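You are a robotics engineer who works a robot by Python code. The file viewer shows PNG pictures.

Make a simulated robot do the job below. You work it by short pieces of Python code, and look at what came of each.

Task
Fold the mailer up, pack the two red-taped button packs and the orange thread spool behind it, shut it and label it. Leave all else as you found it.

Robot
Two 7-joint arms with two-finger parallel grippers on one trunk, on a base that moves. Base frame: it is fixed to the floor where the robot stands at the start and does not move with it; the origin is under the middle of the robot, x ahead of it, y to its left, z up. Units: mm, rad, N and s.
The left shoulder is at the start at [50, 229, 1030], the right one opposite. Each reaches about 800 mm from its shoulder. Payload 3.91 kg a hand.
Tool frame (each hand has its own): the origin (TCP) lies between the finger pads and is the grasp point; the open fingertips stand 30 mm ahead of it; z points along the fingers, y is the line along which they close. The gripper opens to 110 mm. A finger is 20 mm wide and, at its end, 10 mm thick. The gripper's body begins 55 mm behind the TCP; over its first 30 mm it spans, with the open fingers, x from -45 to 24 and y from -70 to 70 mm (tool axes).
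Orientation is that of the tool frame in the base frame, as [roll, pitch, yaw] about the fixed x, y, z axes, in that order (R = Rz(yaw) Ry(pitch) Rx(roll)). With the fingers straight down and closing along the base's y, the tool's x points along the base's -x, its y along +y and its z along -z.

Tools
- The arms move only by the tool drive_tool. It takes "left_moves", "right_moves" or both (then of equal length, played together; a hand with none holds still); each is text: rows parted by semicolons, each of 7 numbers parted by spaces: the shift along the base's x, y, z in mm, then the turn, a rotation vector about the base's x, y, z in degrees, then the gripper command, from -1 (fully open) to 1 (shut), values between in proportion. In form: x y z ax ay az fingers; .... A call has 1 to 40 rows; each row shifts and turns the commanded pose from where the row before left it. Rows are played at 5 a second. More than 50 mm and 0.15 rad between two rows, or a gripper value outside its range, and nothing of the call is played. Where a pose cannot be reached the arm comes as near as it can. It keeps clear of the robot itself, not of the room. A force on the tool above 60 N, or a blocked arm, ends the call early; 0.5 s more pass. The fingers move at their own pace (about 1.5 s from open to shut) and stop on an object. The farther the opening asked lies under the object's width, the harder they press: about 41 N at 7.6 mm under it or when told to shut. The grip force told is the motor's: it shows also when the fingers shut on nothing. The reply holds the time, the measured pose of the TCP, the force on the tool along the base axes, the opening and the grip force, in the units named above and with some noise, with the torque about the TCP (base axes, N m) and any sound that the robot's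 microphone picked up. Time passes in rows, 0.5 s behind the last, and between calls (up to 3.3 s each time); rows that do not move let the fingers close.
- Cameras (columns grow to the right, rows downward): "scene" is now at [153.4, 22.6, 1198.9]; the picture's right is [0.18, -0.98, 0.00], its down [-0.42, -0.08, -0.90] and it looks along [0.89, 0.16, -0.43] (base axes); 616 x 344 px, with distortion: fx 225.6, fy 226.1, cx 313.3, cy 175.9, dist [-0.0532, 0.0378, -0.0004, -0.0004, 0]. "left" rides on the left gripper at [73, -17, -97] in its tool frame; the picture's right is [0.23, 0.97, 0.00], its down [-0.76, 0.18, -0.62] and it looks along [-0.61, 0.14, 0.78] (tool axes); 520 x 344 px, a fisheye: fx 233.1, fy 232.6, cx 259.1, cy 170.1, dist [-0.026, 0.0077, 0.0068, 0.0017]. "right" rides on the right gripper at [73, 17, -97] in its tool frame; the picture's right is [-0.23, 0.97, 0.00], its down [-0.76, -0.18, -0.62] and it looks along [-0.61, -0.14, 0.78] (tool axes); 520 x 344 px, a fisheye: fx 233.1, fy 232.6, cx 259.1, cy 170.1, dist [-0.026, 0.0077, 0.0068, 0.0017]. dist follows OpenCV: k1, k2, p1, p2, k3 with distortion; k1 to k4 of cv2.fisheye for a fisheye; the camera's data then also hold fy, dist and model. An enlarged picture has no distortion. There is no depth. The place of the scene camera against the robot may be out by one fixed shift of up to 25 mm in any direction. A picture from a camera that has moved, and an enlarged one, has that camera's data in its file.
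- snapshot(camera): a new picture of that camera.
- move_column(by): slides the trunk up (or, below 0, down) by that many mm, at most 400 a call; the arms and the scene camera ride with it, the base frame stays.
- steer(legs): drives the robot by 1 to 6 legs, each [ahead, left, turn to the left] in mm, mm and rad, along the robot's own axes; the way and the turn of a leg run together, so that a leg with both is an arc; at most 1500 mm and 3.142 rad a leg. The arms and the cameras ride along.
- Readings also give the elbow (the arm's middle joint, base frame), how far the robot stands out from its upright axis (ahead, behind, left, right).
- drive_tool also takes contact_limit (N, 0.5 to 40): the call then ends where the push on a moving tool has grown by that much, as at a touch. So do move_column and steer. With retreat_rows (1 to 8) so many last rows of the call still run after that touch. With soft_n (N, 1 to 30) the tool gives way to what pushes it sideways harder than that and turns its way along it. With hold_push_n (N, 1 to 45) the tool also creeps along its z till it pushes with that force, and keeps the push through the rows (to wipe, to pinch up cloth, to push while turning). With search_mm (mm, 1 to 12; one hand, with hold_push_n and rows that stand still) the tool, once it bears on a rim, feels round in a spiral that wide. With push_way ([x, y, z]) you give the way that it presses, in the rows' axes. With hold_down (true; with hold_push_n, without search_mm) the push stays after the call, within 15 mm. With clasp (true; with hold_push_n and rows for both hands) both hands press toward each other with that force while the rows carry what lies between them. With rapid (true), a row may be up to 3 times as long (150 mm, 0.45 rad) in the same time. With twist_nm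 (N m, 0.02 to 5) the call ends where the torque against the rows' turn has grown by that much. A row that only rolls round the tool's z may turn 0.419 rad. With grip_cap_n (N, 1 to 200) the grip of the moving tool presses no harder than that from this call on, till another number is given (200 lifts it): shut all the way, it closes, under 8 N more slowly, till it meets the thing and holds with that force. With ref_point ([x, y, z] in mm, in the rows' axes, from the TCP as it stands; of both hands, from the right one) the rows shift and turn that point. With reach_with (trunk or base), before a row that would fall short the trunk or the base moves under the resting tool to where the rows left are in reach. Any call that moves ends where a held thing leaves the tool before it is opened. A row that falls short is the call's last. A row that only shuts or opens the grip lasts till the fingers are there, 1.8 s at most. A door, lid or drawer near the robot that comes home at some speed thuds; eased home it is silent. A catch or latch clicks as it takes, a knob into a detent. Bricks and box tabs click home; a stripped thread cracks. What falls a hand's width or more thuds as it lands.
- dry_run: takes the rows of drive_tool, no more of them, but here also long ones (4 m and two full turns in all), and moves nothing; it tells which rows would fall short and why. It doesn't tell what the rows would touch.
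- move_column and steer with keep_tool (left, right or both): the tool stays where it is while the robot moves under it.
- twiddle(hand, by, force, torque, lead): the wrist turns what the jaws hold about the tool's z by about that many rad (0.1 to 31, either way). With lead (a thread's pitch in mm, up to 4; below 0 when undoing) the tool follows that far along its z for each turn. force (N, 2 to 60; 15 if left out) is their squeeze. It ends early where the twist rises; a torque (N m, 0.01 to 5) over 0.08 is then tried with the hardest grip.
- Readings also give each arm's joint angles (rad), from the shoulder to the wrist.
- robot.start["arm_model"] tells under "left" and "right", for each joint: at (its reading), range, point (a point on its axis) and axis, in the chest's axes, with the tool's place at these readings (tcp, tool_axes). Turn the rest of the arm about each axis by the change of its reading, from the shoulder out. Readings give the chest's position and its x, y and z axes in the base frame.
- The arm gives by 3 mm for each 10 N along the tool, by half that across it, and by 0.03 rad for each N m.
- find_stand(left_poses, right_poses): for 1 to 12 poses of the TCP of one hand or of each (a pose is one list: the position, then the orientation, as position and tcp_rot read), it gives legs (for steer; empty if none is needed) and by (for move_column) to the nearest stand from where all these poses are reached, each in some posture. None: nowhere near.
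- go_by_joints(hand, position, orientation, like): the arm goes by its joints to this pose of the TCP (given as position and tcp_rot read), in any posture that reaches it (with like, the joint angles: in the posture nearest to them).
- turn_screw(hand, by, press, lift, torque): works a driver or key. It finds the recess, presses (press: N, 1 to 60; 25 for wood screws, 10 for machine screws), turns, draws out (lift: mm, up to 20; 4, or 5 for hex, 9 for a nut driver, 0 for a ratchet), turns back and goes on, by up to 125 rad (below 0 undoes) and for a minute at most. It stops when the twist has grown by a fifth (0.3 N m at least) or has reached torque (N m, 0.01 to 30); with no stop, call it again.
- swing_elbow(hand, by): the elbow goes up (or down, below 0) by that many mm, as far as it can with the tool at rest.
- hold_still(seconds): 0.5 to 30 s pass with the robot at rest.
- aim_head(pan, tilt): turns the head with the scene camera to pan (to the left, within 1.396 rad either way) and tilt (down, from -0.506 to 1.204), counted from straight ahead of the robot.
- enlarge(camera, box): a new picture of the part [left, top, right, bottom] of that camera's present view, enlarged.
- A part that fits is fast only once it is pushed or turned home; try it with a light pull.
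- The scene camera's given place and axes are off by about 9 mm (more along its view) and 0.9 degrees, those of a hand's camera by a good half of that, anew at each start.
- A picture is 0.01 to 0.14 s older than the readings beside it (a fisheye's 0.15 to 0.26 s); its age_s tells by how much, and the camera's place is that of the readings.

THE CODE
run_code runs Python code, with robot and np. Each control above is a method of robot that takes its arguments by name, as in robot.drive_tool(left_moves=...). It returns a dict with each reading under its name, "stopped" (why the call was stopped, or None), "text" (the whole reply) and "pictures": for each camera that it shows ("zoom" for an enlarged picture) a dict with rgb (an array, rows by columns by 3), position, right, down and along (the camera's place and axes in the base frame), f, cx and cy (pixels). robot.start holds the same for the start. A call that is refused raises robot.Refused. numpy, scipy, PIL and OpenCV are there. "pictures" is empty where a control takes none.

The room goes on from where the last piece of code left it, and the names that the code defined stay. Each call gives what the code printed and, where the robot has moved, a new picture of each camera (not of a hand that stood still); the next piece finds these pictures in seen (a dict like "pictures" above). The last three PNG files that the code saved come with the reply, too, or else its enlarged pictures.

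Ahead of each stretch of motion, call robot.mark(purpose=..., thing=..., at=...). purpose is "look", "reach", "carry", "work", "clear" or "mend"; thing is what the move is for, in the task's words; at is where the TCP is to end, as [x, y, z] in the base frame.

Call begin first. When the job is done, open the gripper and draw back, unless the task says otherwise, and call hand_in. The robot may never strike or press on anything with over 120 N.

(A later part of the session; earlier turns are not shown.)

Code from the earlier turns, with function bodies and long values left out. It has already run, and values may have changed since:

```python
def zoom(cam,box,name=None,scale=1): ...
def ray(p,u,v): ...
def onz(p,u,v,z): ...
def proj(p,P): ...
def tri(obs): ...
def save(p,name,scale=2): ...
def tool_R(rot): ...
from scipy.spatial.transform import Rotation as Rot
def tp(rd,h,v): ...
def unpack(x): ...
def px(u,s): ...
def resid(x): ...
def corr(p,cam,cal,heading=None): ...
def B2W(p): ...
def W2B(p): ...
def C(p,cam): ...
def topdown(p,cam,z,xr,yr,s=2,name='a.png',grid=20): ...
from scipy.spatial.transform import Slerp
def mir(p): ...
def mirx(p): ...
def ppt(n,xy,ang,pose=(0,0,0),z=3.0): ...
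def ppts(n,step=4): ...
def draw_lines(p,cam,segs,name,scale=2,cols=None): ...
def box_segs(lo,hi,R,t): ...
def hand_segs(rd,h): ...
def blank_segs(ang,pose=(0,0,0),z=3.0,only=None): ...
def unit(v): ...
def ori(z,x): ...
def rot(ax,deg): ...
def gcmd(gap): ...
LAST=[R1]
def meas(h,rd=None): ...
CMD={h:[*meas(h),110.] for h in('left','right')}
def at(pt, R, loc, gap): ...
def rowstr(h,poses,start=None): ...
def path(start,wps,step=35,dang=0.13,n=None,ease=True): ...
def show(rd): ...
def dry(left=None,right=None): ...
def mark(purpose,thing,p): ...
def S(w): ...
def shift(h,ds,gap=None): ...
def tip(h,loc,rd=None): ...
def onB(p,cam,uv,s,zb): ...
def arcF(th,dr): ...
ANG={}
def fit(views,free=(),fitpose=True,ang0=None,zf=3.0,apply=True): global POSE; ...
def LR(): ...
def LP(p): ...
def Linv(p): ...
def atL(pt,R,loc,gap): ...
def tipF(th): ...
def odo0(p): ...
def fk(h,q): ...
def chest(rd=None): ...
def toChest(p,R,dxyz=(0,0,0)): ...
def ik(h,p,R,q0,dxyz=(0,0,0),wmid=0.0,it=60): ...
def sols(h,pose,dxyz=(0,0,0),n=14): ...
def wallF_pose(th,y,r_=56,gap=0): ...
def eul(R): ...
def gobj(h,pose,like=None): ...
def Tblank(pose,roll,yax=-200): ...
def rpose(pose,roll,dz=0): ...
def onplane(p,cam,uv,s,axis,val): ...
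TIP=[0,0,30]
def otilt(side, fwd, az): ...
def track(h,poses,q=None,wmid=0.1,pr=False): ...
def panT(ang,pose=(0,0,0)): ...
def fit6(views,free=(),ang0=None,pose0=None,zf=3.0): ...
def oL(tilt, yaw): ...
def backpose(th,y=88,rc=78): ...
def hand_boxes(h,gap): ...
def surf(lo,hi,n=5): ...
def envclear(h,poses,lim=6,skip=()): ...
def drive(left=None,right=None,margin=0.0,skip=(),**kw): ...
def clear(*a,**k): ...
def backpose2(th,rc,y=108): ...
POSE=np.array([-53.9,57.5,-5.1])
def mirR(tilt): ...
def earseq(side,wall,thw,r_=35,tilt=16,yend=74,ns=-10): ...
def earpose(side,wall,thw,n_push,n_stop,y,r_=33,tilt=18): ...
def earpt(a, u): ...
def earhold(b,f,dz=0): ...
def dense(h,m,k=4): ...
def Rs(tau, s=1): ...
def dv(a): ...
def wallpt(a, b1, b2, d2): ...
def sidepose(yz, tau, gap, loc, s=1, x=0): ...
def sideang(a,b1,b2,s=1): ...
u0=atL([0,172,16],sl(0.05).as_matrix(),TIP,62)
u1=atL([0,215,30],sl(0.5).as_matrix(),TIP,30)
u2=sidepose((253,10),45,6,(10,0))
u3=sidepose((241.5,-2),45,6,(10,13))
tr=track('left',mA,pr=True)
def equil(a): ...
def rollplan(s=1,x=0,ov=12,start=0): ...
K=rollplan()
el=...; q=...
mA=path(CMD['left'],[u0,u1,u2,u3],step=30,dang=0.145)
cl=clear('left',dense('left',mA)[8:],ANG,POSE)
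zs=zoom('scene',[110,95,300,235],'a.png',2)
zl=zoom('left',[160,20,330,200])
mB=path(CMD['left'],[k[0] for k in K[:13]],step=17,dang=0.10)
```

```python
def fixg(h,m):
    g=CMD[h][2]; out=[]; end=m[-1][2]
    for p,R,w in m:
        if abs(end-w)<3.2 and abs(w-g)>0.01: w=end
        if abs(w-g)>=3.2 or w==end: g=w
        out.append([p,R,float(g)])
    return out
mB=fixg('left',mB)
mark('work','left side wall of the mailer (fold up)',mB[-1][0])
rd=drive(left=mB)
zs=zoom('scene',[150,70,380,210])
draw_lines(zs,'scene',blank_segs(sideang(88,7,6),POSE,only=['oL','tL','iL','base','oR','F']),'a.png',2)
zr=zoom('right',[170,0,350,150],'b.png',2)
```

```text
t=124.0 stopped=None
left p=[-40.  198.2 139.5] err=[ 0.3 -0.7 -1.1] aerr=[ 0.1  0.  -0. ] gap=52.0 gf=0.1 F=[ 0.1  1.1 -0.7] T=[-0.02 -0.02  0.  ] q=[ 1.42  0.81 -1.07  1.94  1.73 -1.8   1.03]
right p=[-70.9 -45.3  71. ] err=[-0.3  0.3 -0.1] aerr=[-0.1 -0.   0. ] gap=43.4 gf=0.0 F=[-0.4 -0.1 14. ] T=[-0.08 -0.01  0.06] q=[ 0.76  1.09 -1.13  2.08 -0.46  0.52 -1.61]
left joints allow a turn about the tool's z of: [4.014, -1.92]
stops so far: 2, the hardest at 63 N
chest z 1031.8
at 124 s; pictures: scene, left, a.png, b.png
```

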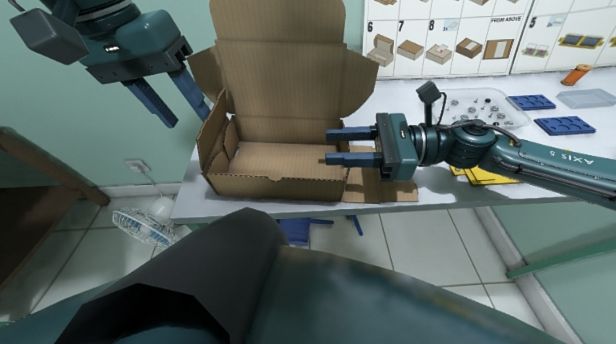

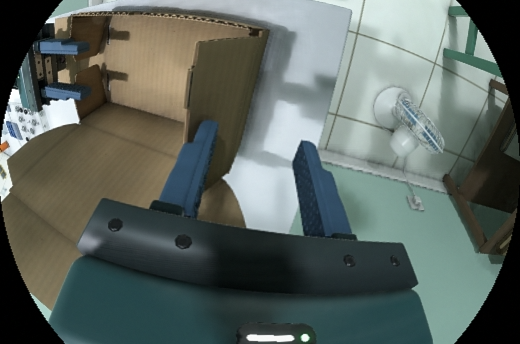

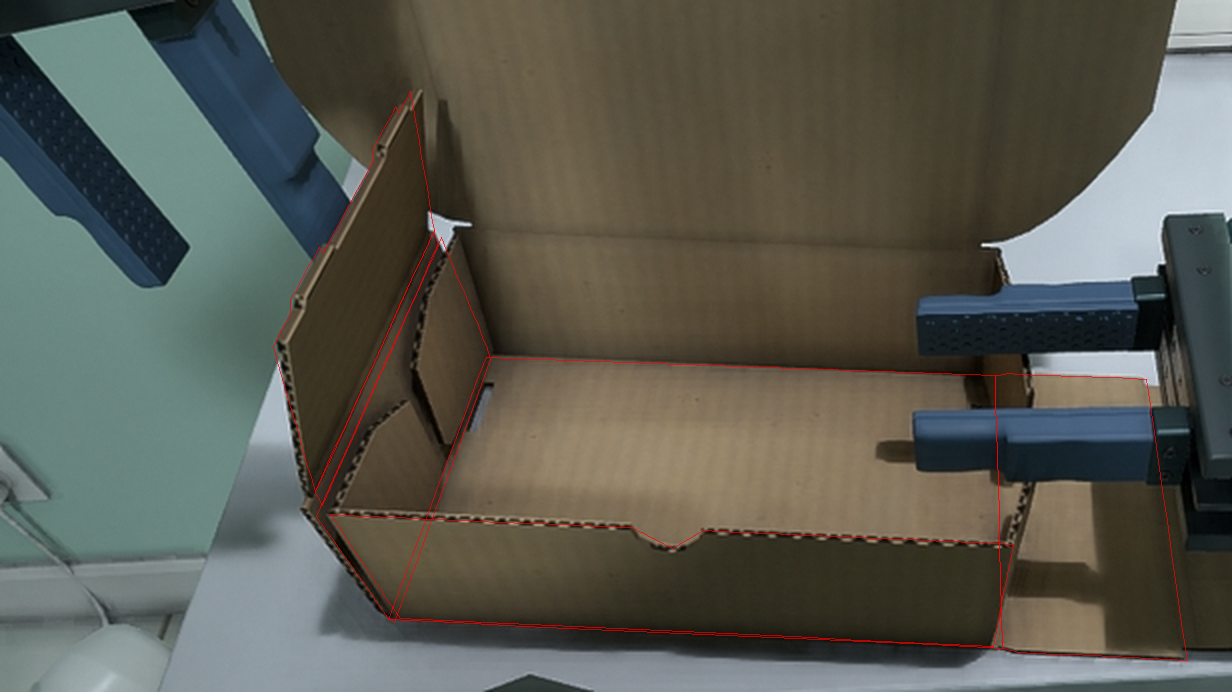

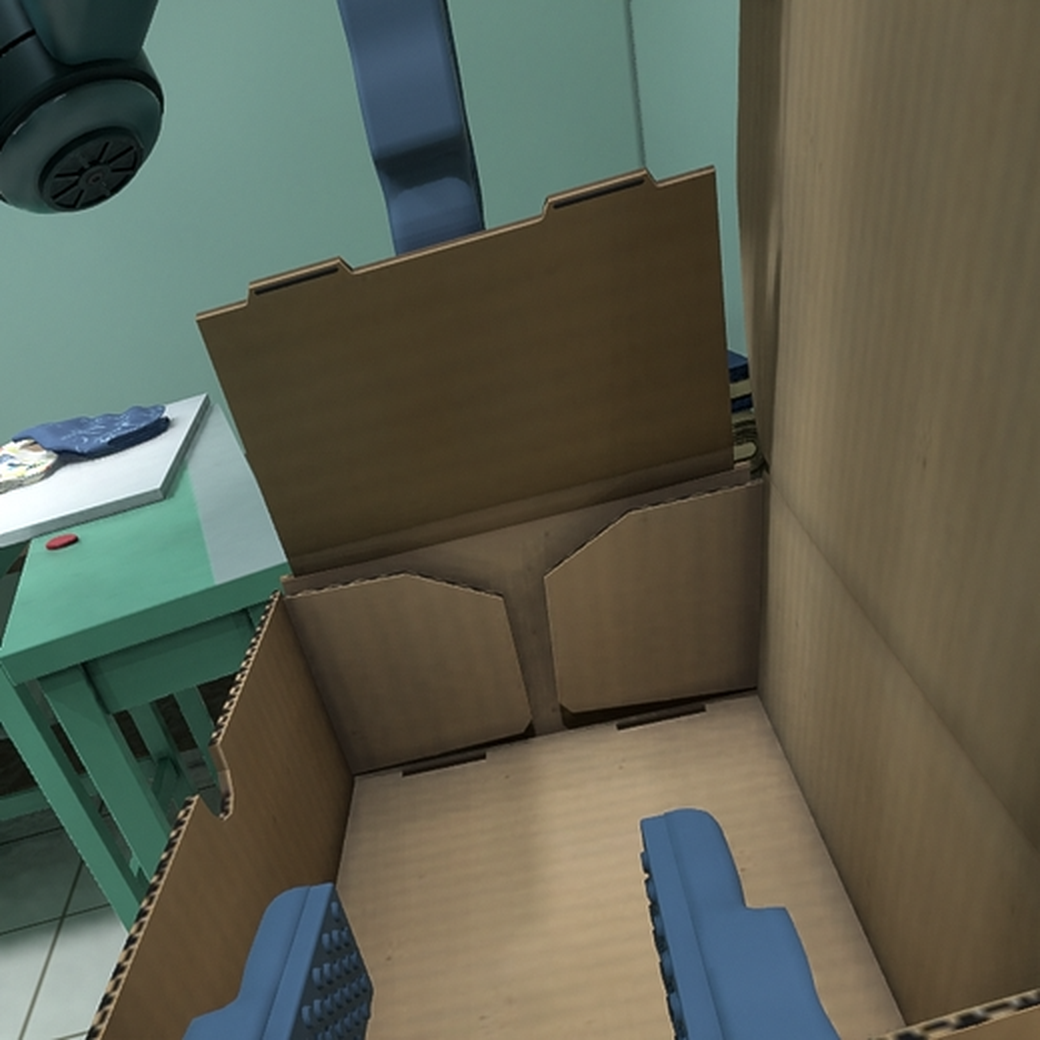

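```python
mC=fixg('left',path(CMD['left'],[k[0] for k in K[13:20]],step=10,dang=0.10))
print(len(mC),[round(m[2],1) for m in mC])
mark('work','left inner wall of the mailer (roll over)',K[-1][0][0])
rd=drive(left=mC)
zs=zoom('scene',[150,70,380,210])
draw_lines(zs,'scene',blank_segs(sideang(90,87,18),POSE,only=['oL','tL','iL','base','oR','F']),'a.png',2)
zr=zoom('right',[170,0,350,150],'b.png',2)
```

```text
11 [52.0, 52.0, 52.0, 52.0, 52.0, 52.0, 52.0, 52.0, 52.0, 48.1, 48.1]
t=126.5 stopped=None
left p=[-45.2 150.3  80.5] err=[ 0.7  0.9 -0.7] aerr=[-0.3 -0.  -0.1] gap=48.0 gf=0.0 F=[-0.3  0.3  1.7] T=[-0.07  0.03 -0.04] q=[ 1.32  0.7  -1.16  1.97  1.58 -1.7   1.12]
right p=[-71.  -44.8  71. ] err=[-0.4  0.7 -0.1] aerr=[ 0.1 -0.1 -0.1] gap=43.4 gf=0.0 F=[-0.2 -0.4 13.3] T=[-0.07 -0.02  0.01] q=[ 0.76  1.09 -1.14  2.08 -0.46  0.52 -1.61]
left joints allow a turn about the tool's z of: [4.014, -1.745]
stops so far: 2, the hardest at 63 N
chest z 1031.8
at 127 s; pictures: scene, left, a.png, b.png
```

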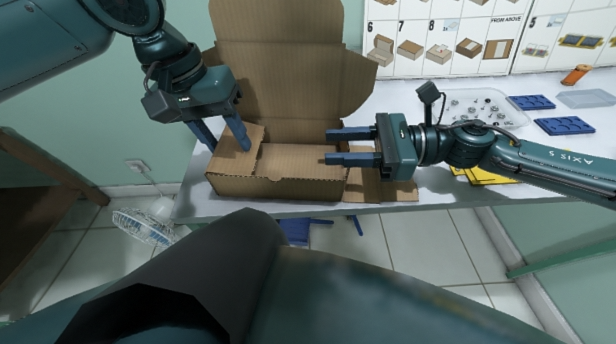

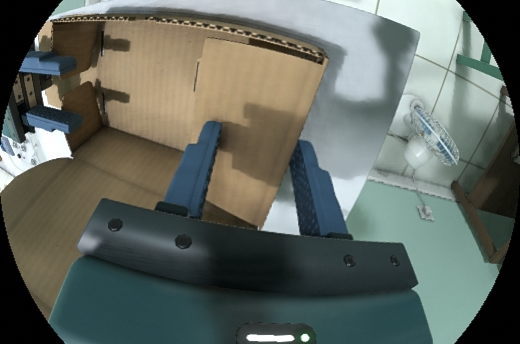

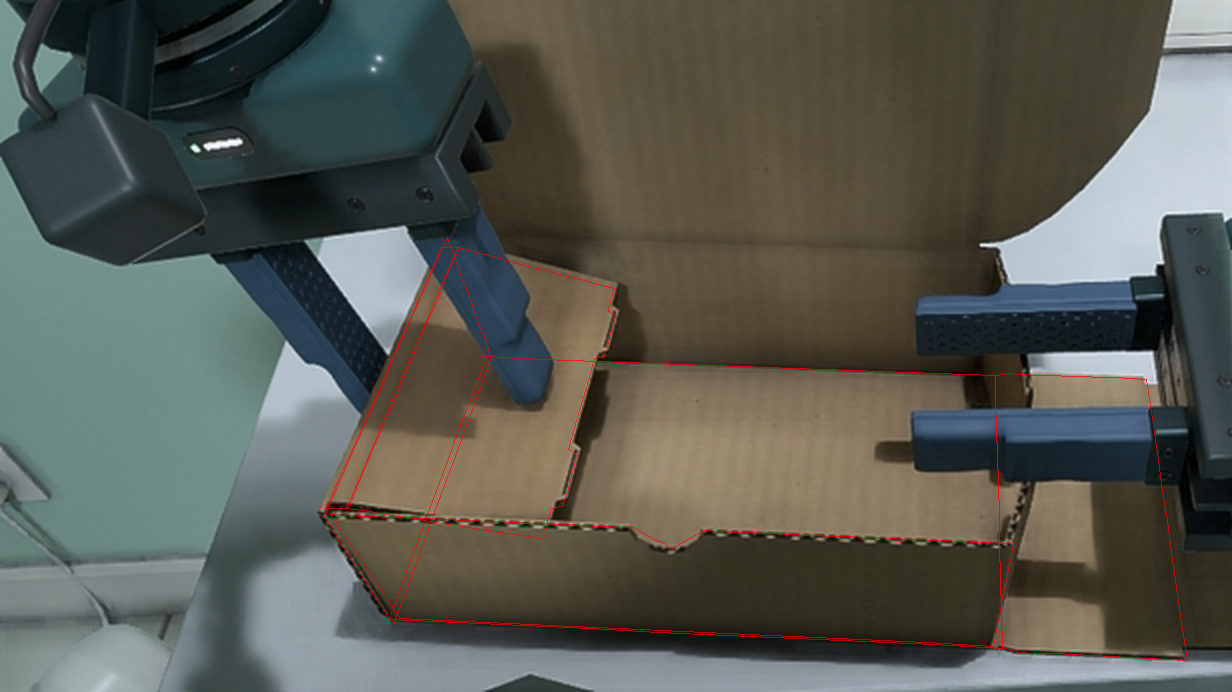

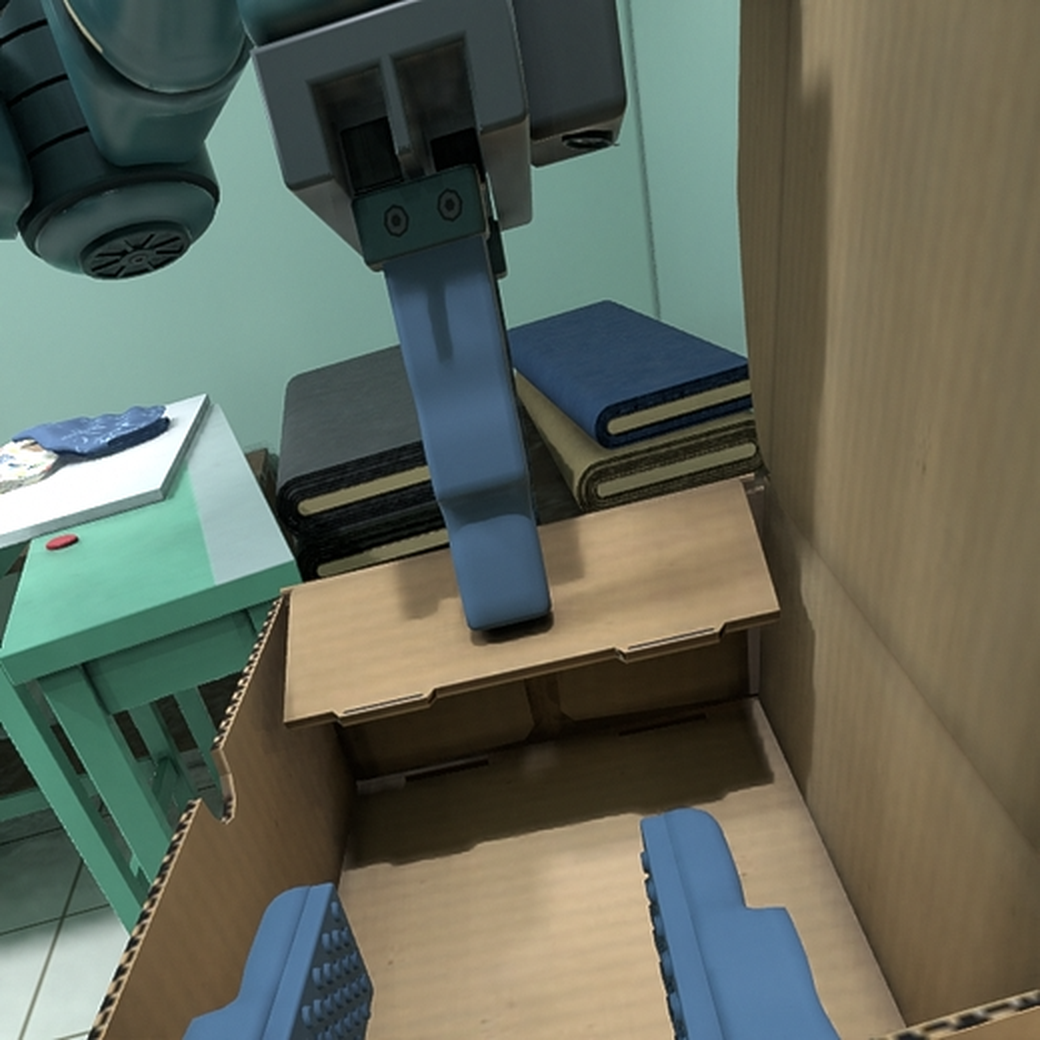

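```python
pin=atL([0,104.5,26],Rs(0),TIP,8)
mD=path(CMD['left'],[k[0] for k in K[20:]]+[pin],n=11)
mD=fixg('left',mD)+[pin]
print(len(mD),[round(m[2],1) for m in mD])
rd=drive(left=mD)
print(rd['text'][-400:])
zs=zoom('scene',[170,90,330,210],'a.png',2)
zr=zoom('right',[200,50,320,140],'b.png',2)
zl=zoom('left',[180,10,340,170],'c.png',2)
```

```text
12 [48.1, 43.3, 43.3, 37.4, 33.7, 30.0, 25.7, 21.3, 16.0, 8.0, 8.0, 8.0]
t=129.0 stopped=None
left p=[-43.  159.1  60.8] err=[ 1.6 -2.1  4.8] aerr=[-1.5  0.1  0. ] gap=17.2 gf=29.9 F=[ 1.1 -1.3 12.4] T=[-0.56  0.21  0.01] q=[ 1.38  0.66 -1.27  1.96  1.51 -1.78  1.16]
right p=[-70.2 -45.9  71. ] err=[ 0.4 -0.4 -0.1] aerr=[-0.1  0.  -0.2] gap=43.4 gf=0.1 F=[-0.5 -0.2 14.2] T=[-0.09 -0.01 -0.03] q=[ 0.77  1.09 -1.14  2.08 -0.46  0.52 -1.59]
left joints allow a turn about the tool's z of: [4.014, -1.745]
stops so far: 2, the hardest at 63 N
chest z 1027.2
, 918.9]
left joints allow a turn about the tool's z of: [4.014, -1.745]
trunk travel left (down, up): [-249.0, 254.0]
robot x, y, heading: [165.1, 157.9, 0.966]
stands out: [454.0, 295.0, 470.0, 564.0]
chest position: [163.9, 155.1, 1027.2]
chest axes: [[0.5696, 0.8219, 0.0016], [-0.8219, 0.5696, 0.0002], [-0.0008, -0.0014, 1.0]]
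head pan, tilt: [-0.052, 0.92]
stops so far: 2, the hardest at 63 N
at 129 s; pictures: scene, left, a.png, b.png, c.png
```

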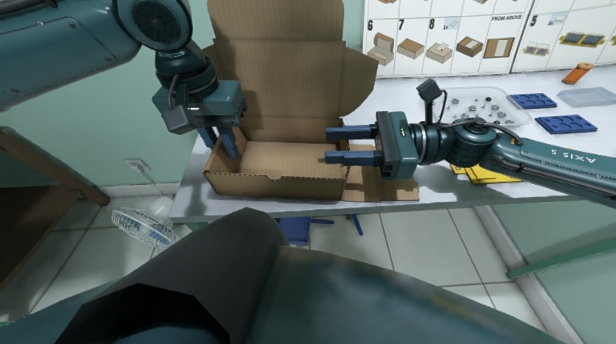

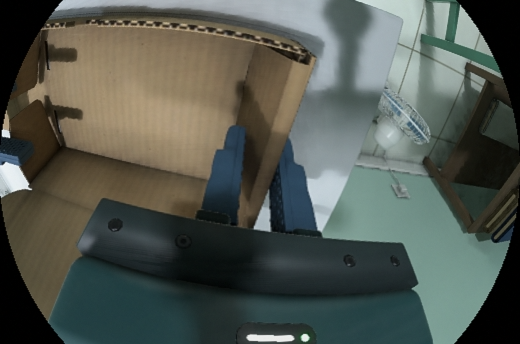

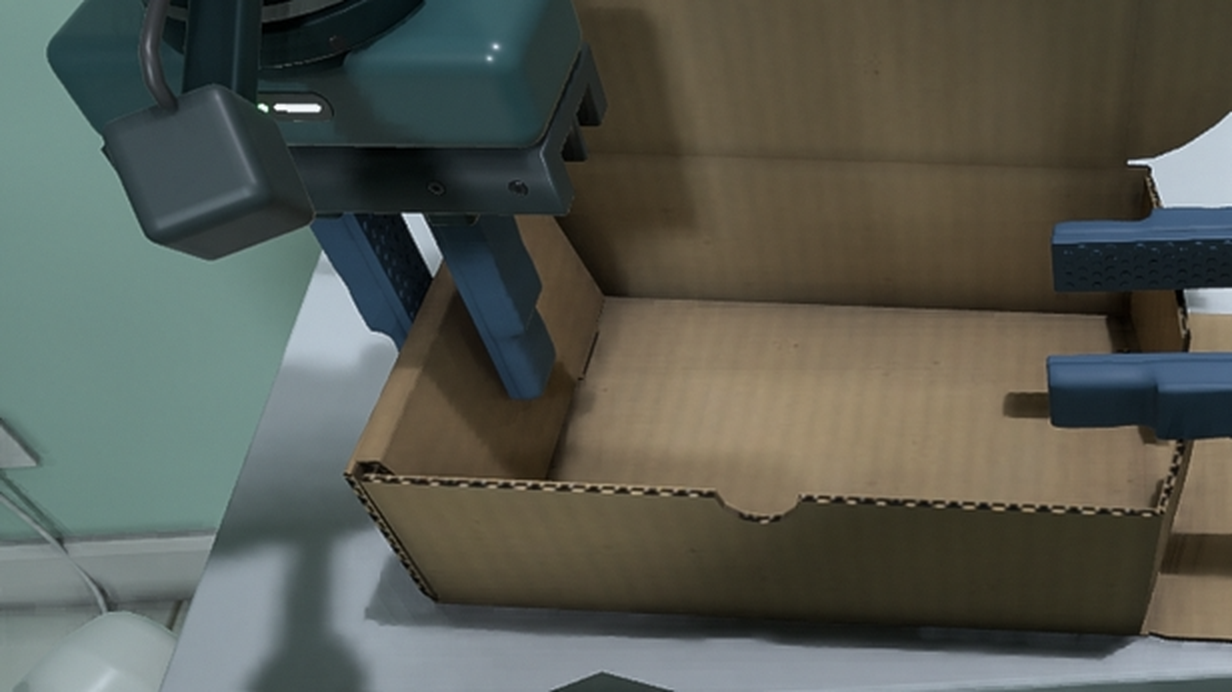

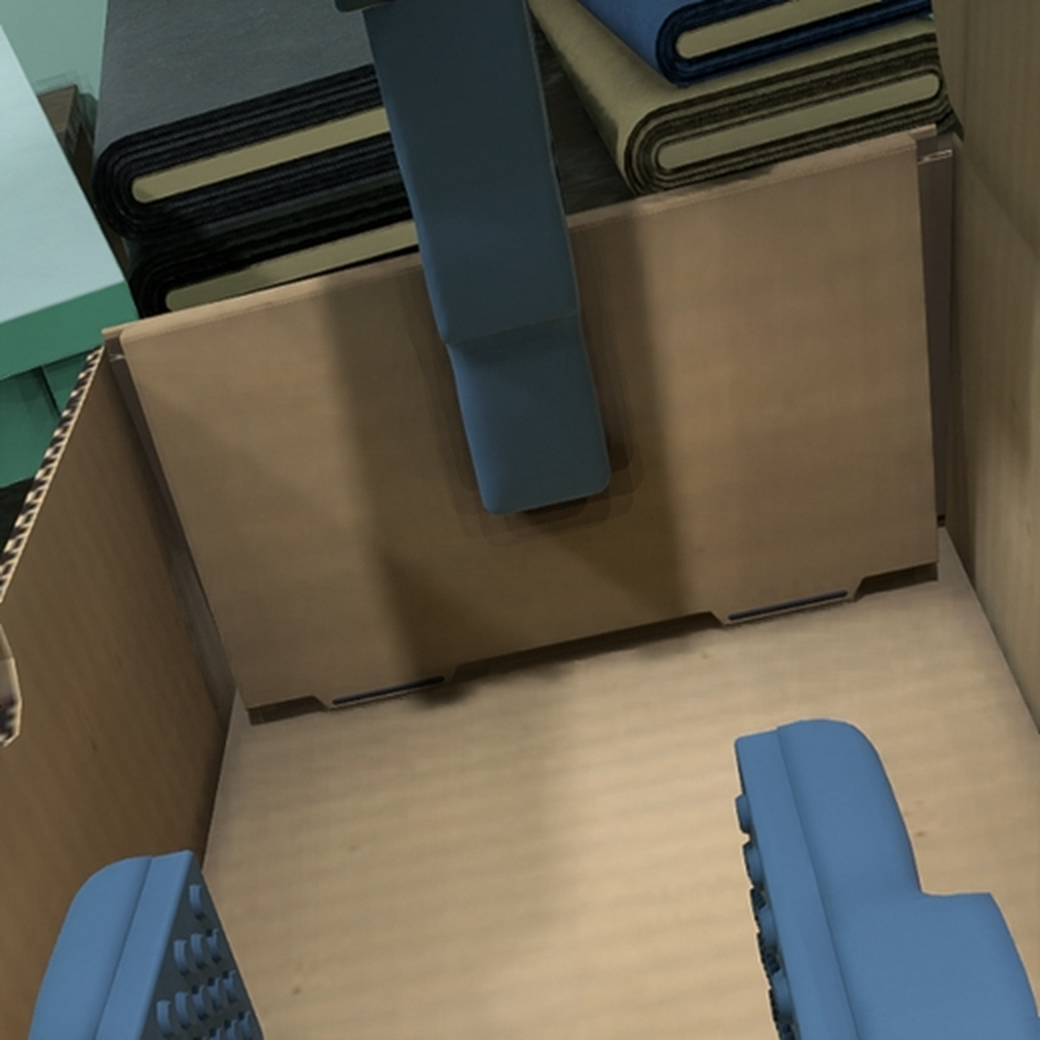

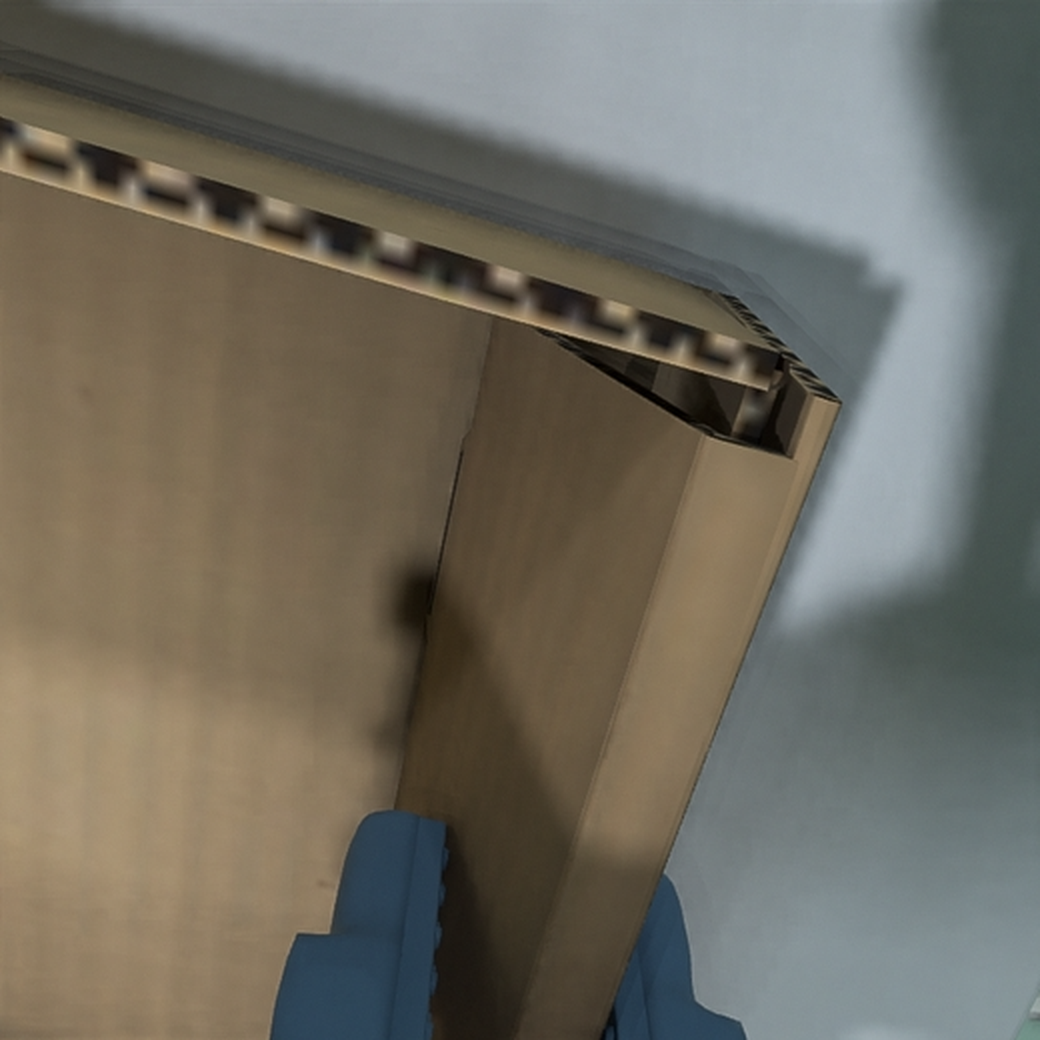

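```python
rd=drive(left=shift('left',[[0,0,3],[0,0,3],[0,0,0],[0,0,0],[0,0,0]]))
zr=zoom('right',[200,50,320,140],'b.png',2)
```

```text
t=130.7 stopped=None
left p=[-43.9 162.4  61.6] err=[ 0.7  1.2 -0.4] aerr=[0.2 0.3 0.3] gap=8.4 gf=30.1 F=[0.7 2.2 2.2] T=[0.07 0.09 0.01] q=[ 1.4   0.66 -1.3   1.96  1.52 -1.78  1.16]
right p=[-69.9 -45.8  70.8] err=[ 0.8 -0.2 -0.3] aerr=[-0.2  0.2 -0.1] gap=43.5 gf=0.0 F=[-0.2 -0.5 13.9] T=[-0.11  0.06  0.01] q=[ 0.77  1.09 -1.14  2.08 -0.46  0.52 -1.59]
left_mean force: [0.67, 0.2, 2.16]
right_mean force: [0.33, -1.11, 13.63]
left joints allow a turn about the tool's z of: [4.014, -1.745]
stops so far: 2, the hardest at 63 N
chest z 1027.2
at 131 s; pictures: scene, left, b.png
```

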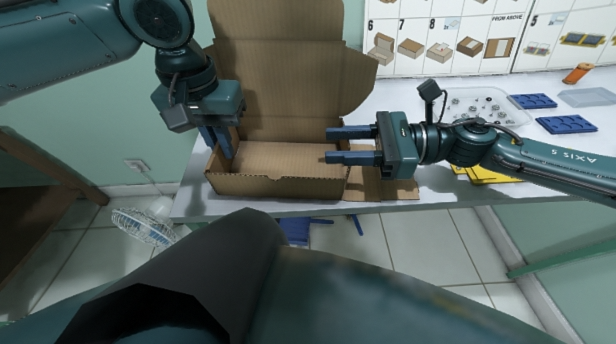

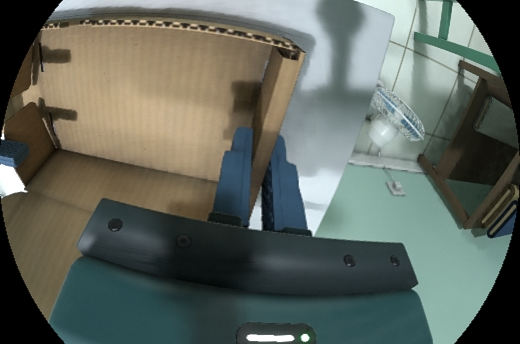

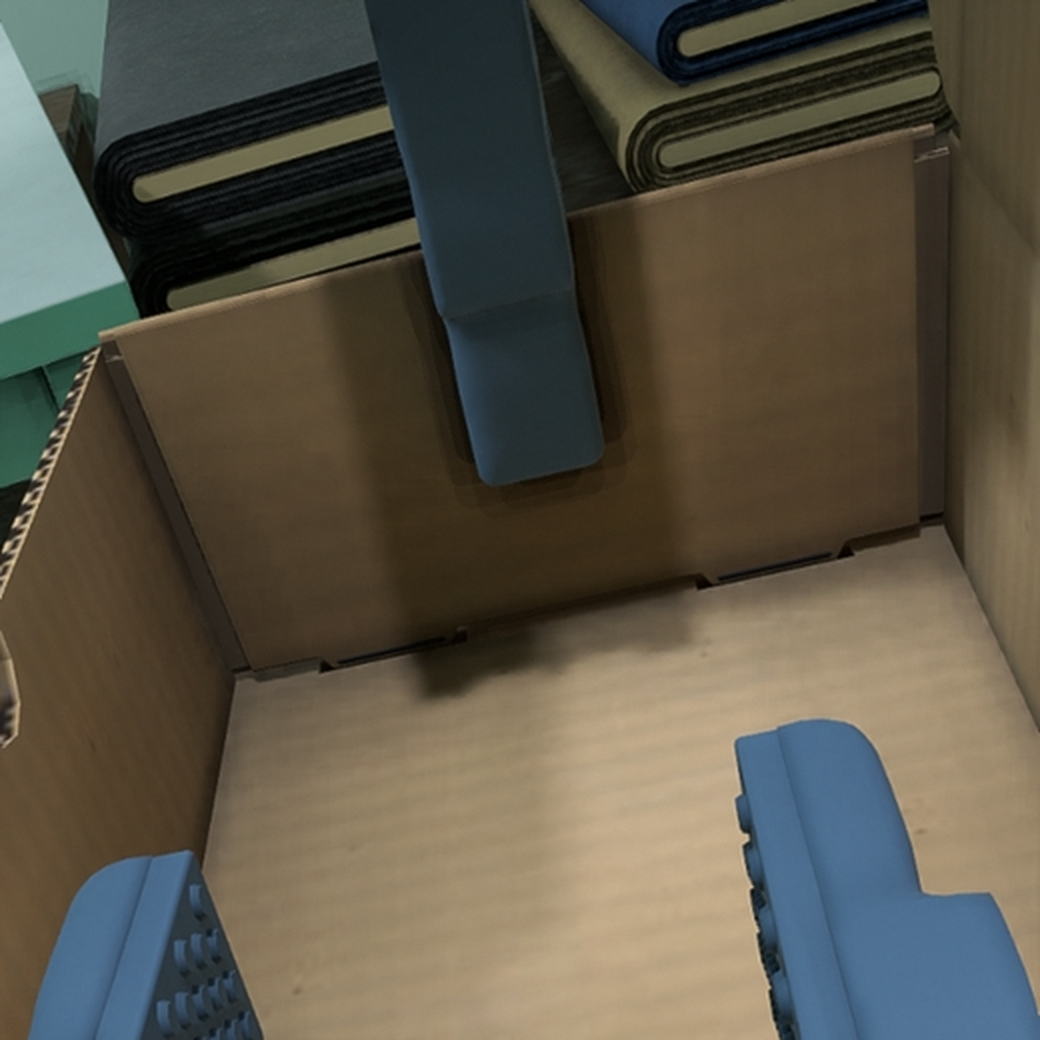

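```python
print(LAST[0]['text'])
zr=zoom('right',[230,85,300,125],'b.png',2)
zl=zoom('left',[225,35,315,125],'c.png',2)
zs=zoom('scene',[195,135,255,200],'a.png',2)
```

```text
time_s: 130.7
left_position: [290.3, 565.0, 861.6]
left_tcp_rot: [3.138, -0.005, -2.285]
left_ft_force: [-1.4, 1.8, 2.2]
left_mean force: [0.67, 0.2, 2.16]
left_ft_torque: [-0.03, 0.11, 0.01]
left_finger_gap: 8.4
left_gripper_force: 30.1
left_joint angles: [1.405, 0.658, -1.295, 1.957, 1.517, -1.785, 1.164]
left_elbow: [7.5, 638.1, 990.8]
right_position: [446.5, 425.0, 870.8]
right_tcp_rot: [-3.139, -1.484, 2.418]
right_ft_force: [0.3, -0.4, 13.9]
right_mean force: [0.33, -1.11, 13.63]
right_still pressing with: 14
right_ft_torque: [-0.11, -0.06, 0.01]
right_finger_gap: 43.5
right_gripper_force: 0.0
right_joint angles: [0.773, 1.093, -1.138, 2.084, -0.464, 0.522, -1.593]
right_elbow: [667.3, 11.6, 918.9]
left joints allow a turn about the tool's z of: [4.014, -1.745]
trunk travel left (down, up): [-249.0, 254.0]
robot x, y, heading: [165.0, 158.0, 0.966]
stands out: [455.0, 295.0, 468.0, 564.0]
chest position: [162.4, 156.6, 1027.2]
chest axes: [[0.5694, 0.822, 0.0009], [-0.822, 0.5694, -0.0003], [-0.0008, -0.0006, 1.0]]
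head pan, tilt: [-0.052, 0.92]
stops so far: 2, the hardest at 63 N
at 131 s; pictures: b.png, c.png, a.png
```

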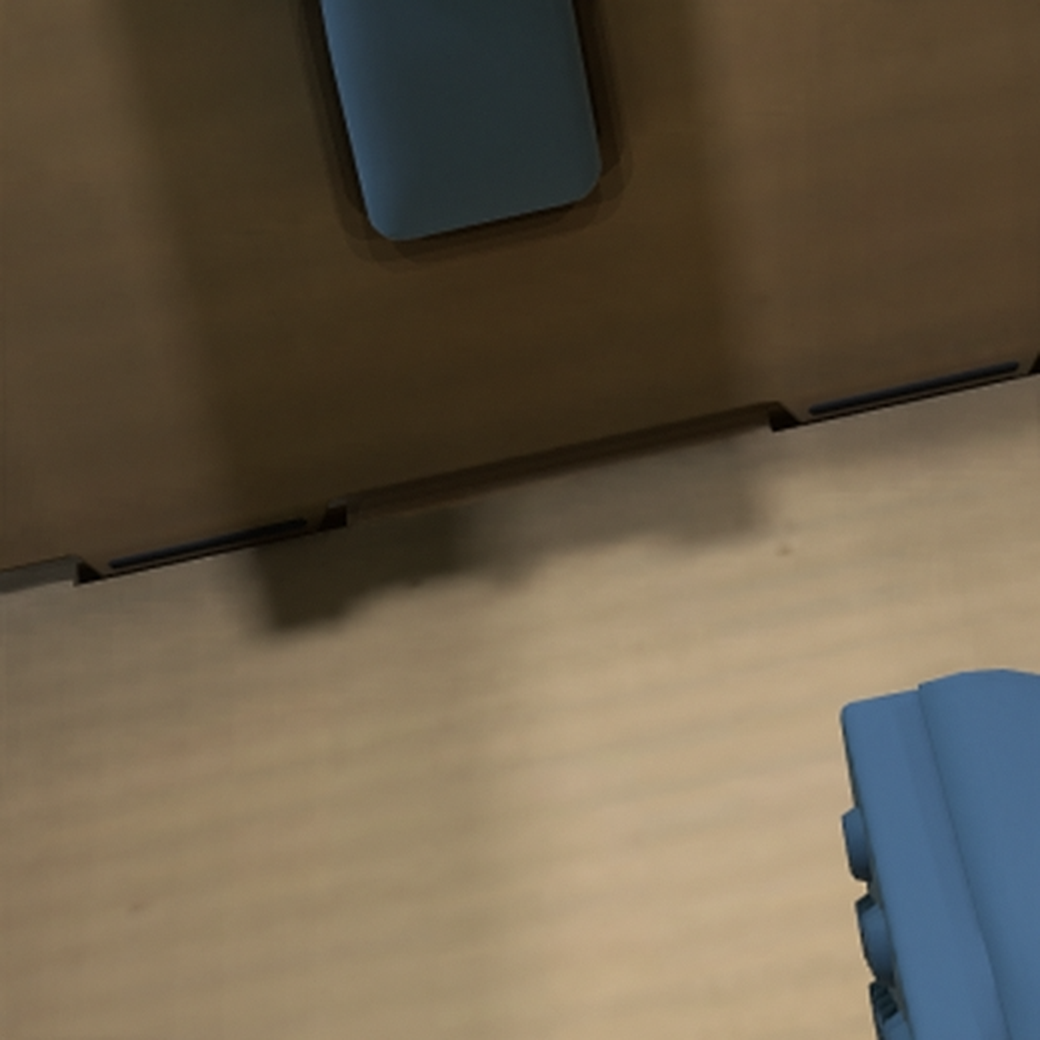

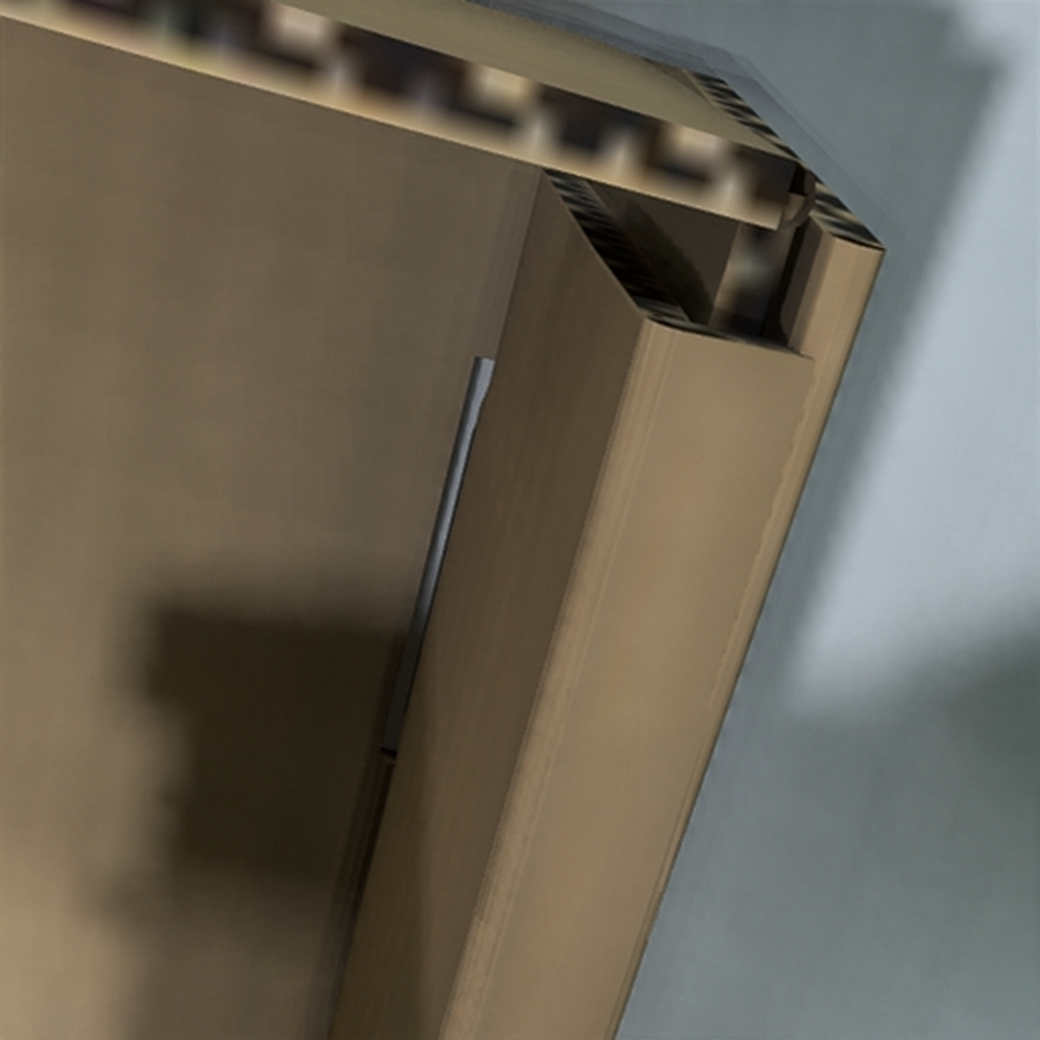

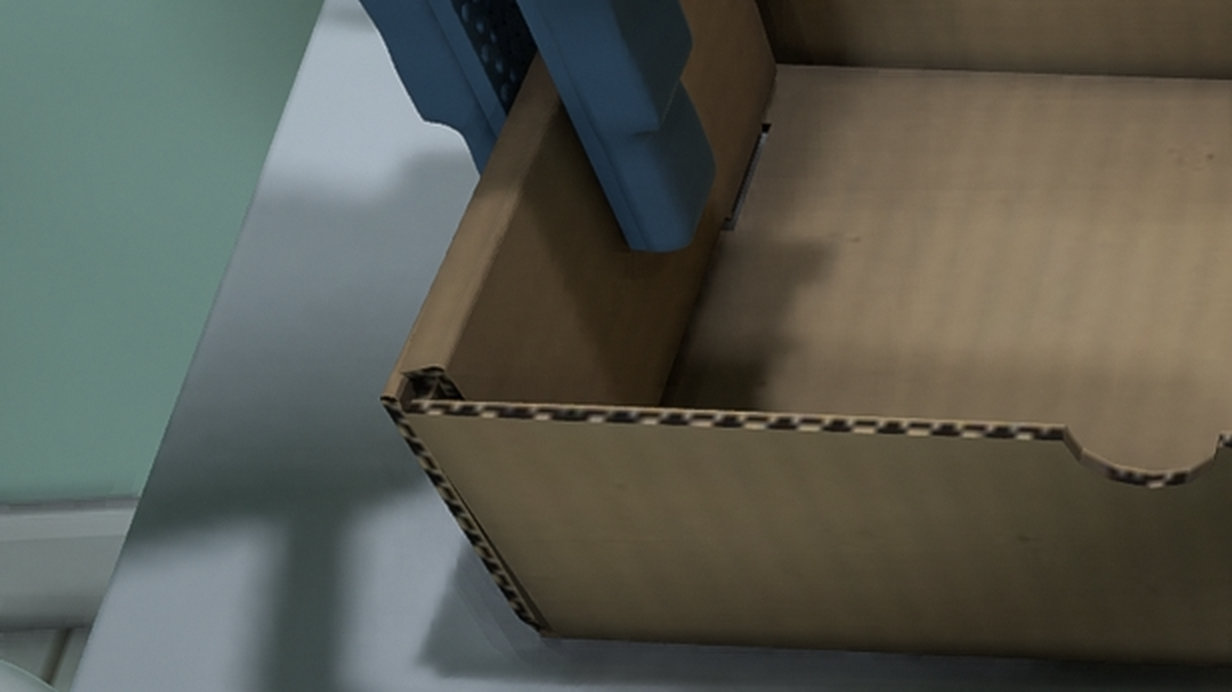

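```python
mark('work','left inner wall of the mailer (press tabs home)',CMD['left'][0]+[0,0,-11])
rd=drive(left=shift('left',[[0,0,0],[0,0,-2],[0,0,-3],[0,0,-3],[0,0,-3],[0,0,0],[0,0,0]],gap=0),grip_cap_n=8)
zr=zoom('right',[230,85,300,125],'b.png',2)
zl=zoom('left',[225,35,315,125],'c.png',2)
```

```text
t=132.8 stopped=None
left p=[-42.8 163.5  53.5] err=[1.8 2.3 2.5] aerr=[0.  0.1 0.2] gap=9.4 gf=7.2 F=[0.1 2.7 8.2] T=[ 0.1  -0.04  0.  ] q=[ 1.39  0.66 -1.3   1.96  1.5  -1.77  1.16]
right p=[-70.  -46.   70.9] err=[ 0.6 -0.5 -0.2] aerr=[-0.2  0.2 -0.1] gap=43.4 gf=0.1 F=[ 1.2 -1.2 14. ] T=[-0.13  0.08  0.  ] q=[ 0.77  1.09 -1.14  2.08 -0.46  0.52 -1.59]
left_mean force: [-2.46, 1.74, 15.09]
right_mean force: [0.79, 0.4, 13.78]
left joints allow a turn about the tool's z of: [4.014, -1.745]
heard: click, click
stops so far: 2, the hardest at 63 N
chest z 1027.1
at 133 s; pictures: scene, left, b.png, c.png
```

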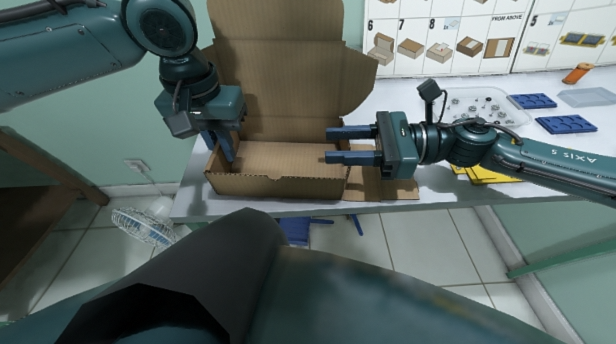

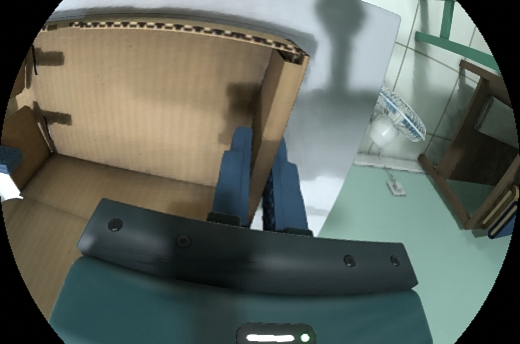

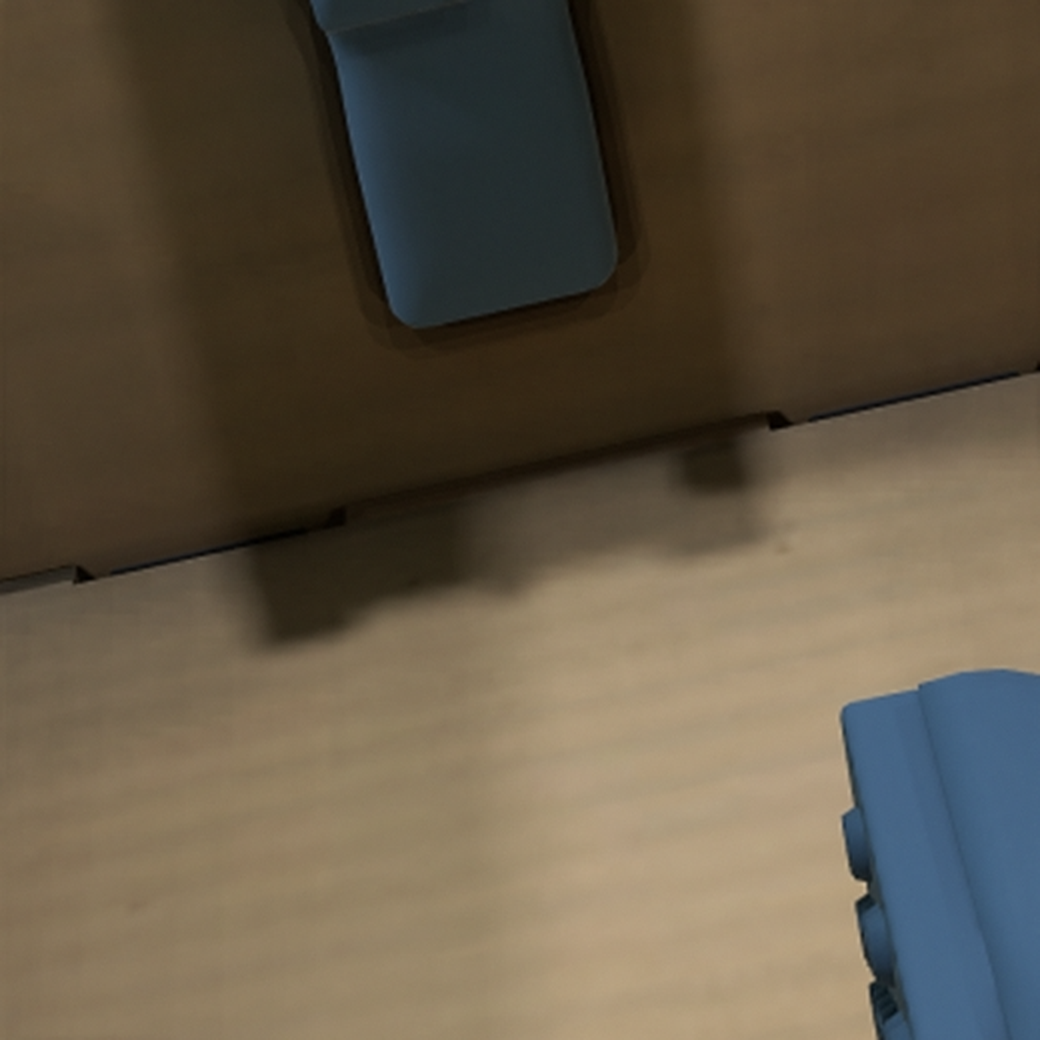

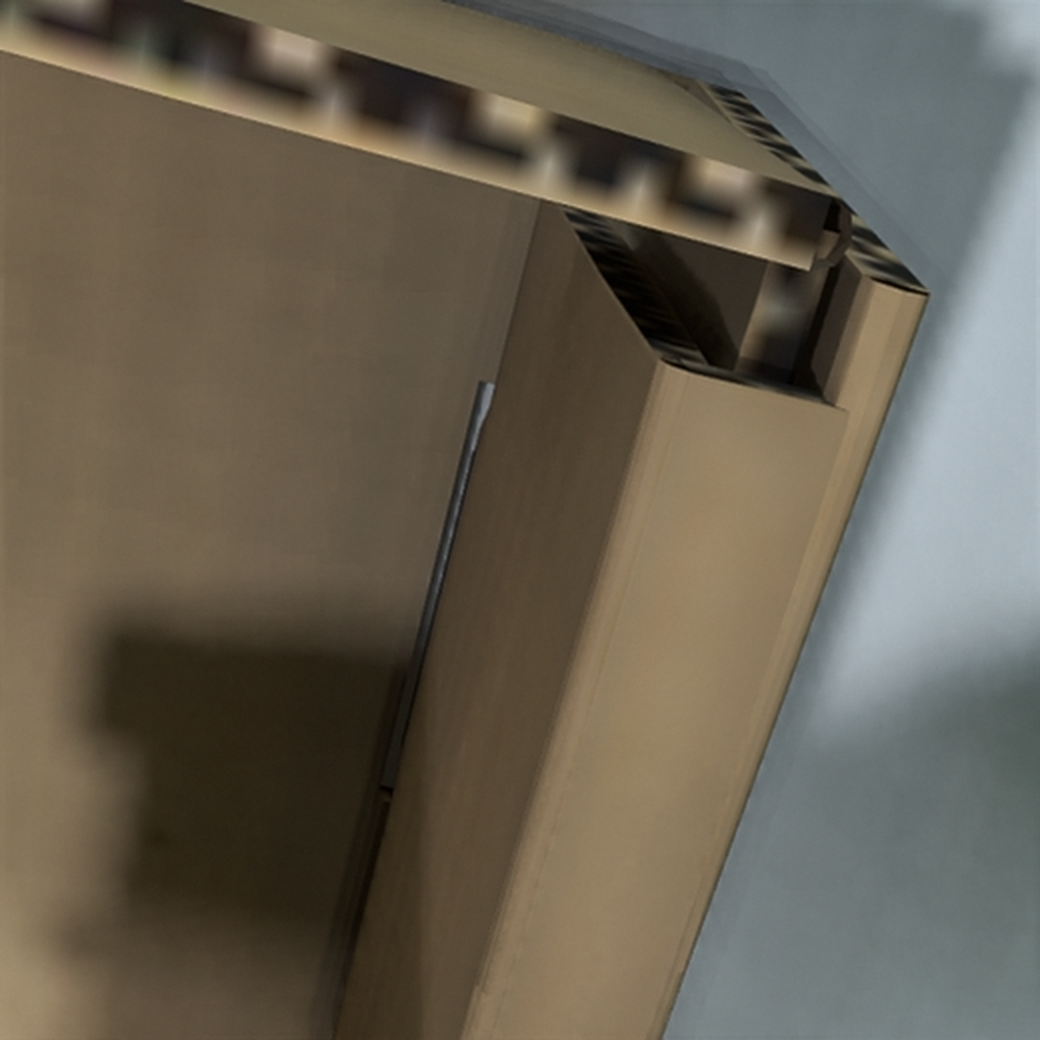

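```python
ANG.update({'oL':90,'tL':90,'iL':90,'eFL':90,'eBL':90})
def boxT(pose): return panT({},pose)['base']
def rolled(x,y,yaw,roll,lift=0):  # pose6 for the box rolled (right side up) about its left bottom edge
    Rr=rot([1,0,0],-roll); e=np.array([0,109.5,0]); t=rot([0,0,1],yaw)@(e-Rr@e)
    return np.array([x+t[0],y+t[1],yaw,t[2]+lift,-roll,0])
pL,RL_=meas('left'); Rb,tb=boxT(POSE)
GL=(Rb.T@(pL-tb),Rb.T@RL_); print('grip in box',GL[0].round(1))
def Lhold(pose):
    Rb,tb=boxT(pose); return [Rb@GL[0]+tb,Rb@GL[1],0.0]
OLD=POSE.copy(); NEW=np.array([-25,37,0.])
n=14
u=np.clip((np.arange(1,n+1)-3)/(n-4),0,1); u=u*u*(3-2*u)
PS=[rolled(*(OLD+(NEW-OLD)*f),9.5*min(1,1.3*f),2.0*np.sin(np.pi*f)**0.5+0.3) for f in u]
mL=[Lhold(p) for p in PS]
CMD['right'][:2]=meas('right'); CMD['right'][0][2]-=2.5
Rnow=CMD['right'][1]; Rsc=Rs(45,-1); sl=Slerp([0,1],Rot.from_matrix([Rnow,Rsc]))
tipn=tip('right',TIP)
r0=at(tipn+[-2,-14,16],sl(0.06).as_matrix(),TIP,42)
r1=at([-52,-120,92],sl(0.45).as_matrix(),TIP,22)
r2=at([-27,-222,72],sl(0.88).as_matrix(),TIP,3)
r3=at([-25,-222,50],Rsc,TIP,3)
mR=path(CMD['right'],[r0,r1,r2,r3],n=n)
for i in range(n):
    print(i,[c[:2] for c in clear('right',[mR[i]],ANG,PS[i])][:3],round(Rot.from_matrix(mR[i][1]@(mR[i-1][1] if i else CMD['right'][1]).T).magnitude(),3))
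print(envclear('right',mR),envclear('left',mL),ppt('iR',(0,-237.7),ANG,PS[-1],0).round(1))
tr=track('right',mR); print([(round(t[1]),round(t[3],2)) for t in tr],tr[-1][0].round(2))
POSE=NEW; KR=rollplan(-1); POSE=OLD
tr2=track('right',[k[0] for k in KR[2:]],q=tr[-1][0]); print([(round(t[1]),round(t[3],2)) for t in tr2],tr2[-1][0].round(2),tr2[-1][2].round())
```

```text
grip in box [  1.5 107.   53.5]
0 [(6.3, ('f-u', 'eFR'))] 0.057
1 [] 0.133
2 [] 0.136
3 [] 0.136
4 [] 0.136
5 [] 0.136
6 [] 0.136
7 [] 0.136
8 [] 0.136
9 [] 0.136
10 [] 0.136
11 [] 0.136
12 [] 0.133
13 [] 0.057
[] [] [ -25.  -195.9   57.6]
[(0, np.float64(0.43)), (0, np.float64(0.45)), (0, np.float64(0.49)), (0, np.float64(0.53)), (0, np.float64(0.58)), (0, np.float64(0.63)), (0, np.float64(0.67)), (0, np.float64(0.72)), (0, np.float64(0.65)), (0, np.float64(0.59)), (0, np.float64(0.52)), (0, np.float64(0.42)), (0, np.float64(0.32)), (0, np.float64(0.28))] [ 0.83  1.22 -0.73  1.76 -1.07  1.41 -2.72]
[(0, np.float64(0.45)), (0, np.float64(0.49)), (0, np.float64(0.42)), (0, np.float64(0.37)), (0, np.float64(0.34)), (0, np.float64(0.34)), (0, np.float64(0.35)), (0, np.float64(0.37)), (0, np.float64(0.38)), (0, np.float64(0.41)), (0, np.float64(0.44)), (0, np.float64(0.47)), (0, np.float64(0.5)), (0, np.float64(0.53)), (0, np.float64(0.56)), (0, np.float64(0.58)), (0, np.float64(0.6)), (0, np.float64(0.61)), (0, np.float64(0.6)), (0, np.float64(0.58)), (0, np.float64(0.55)), (0, np.float64(0.53)), (0, np.float64(0.53))] [ 1.75  0.57 -1.72  1.85 -1.44  1.47 -1.88] [ 318. -379.   45.]
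at 133 s; pictures: none, as the robot has not moved
```

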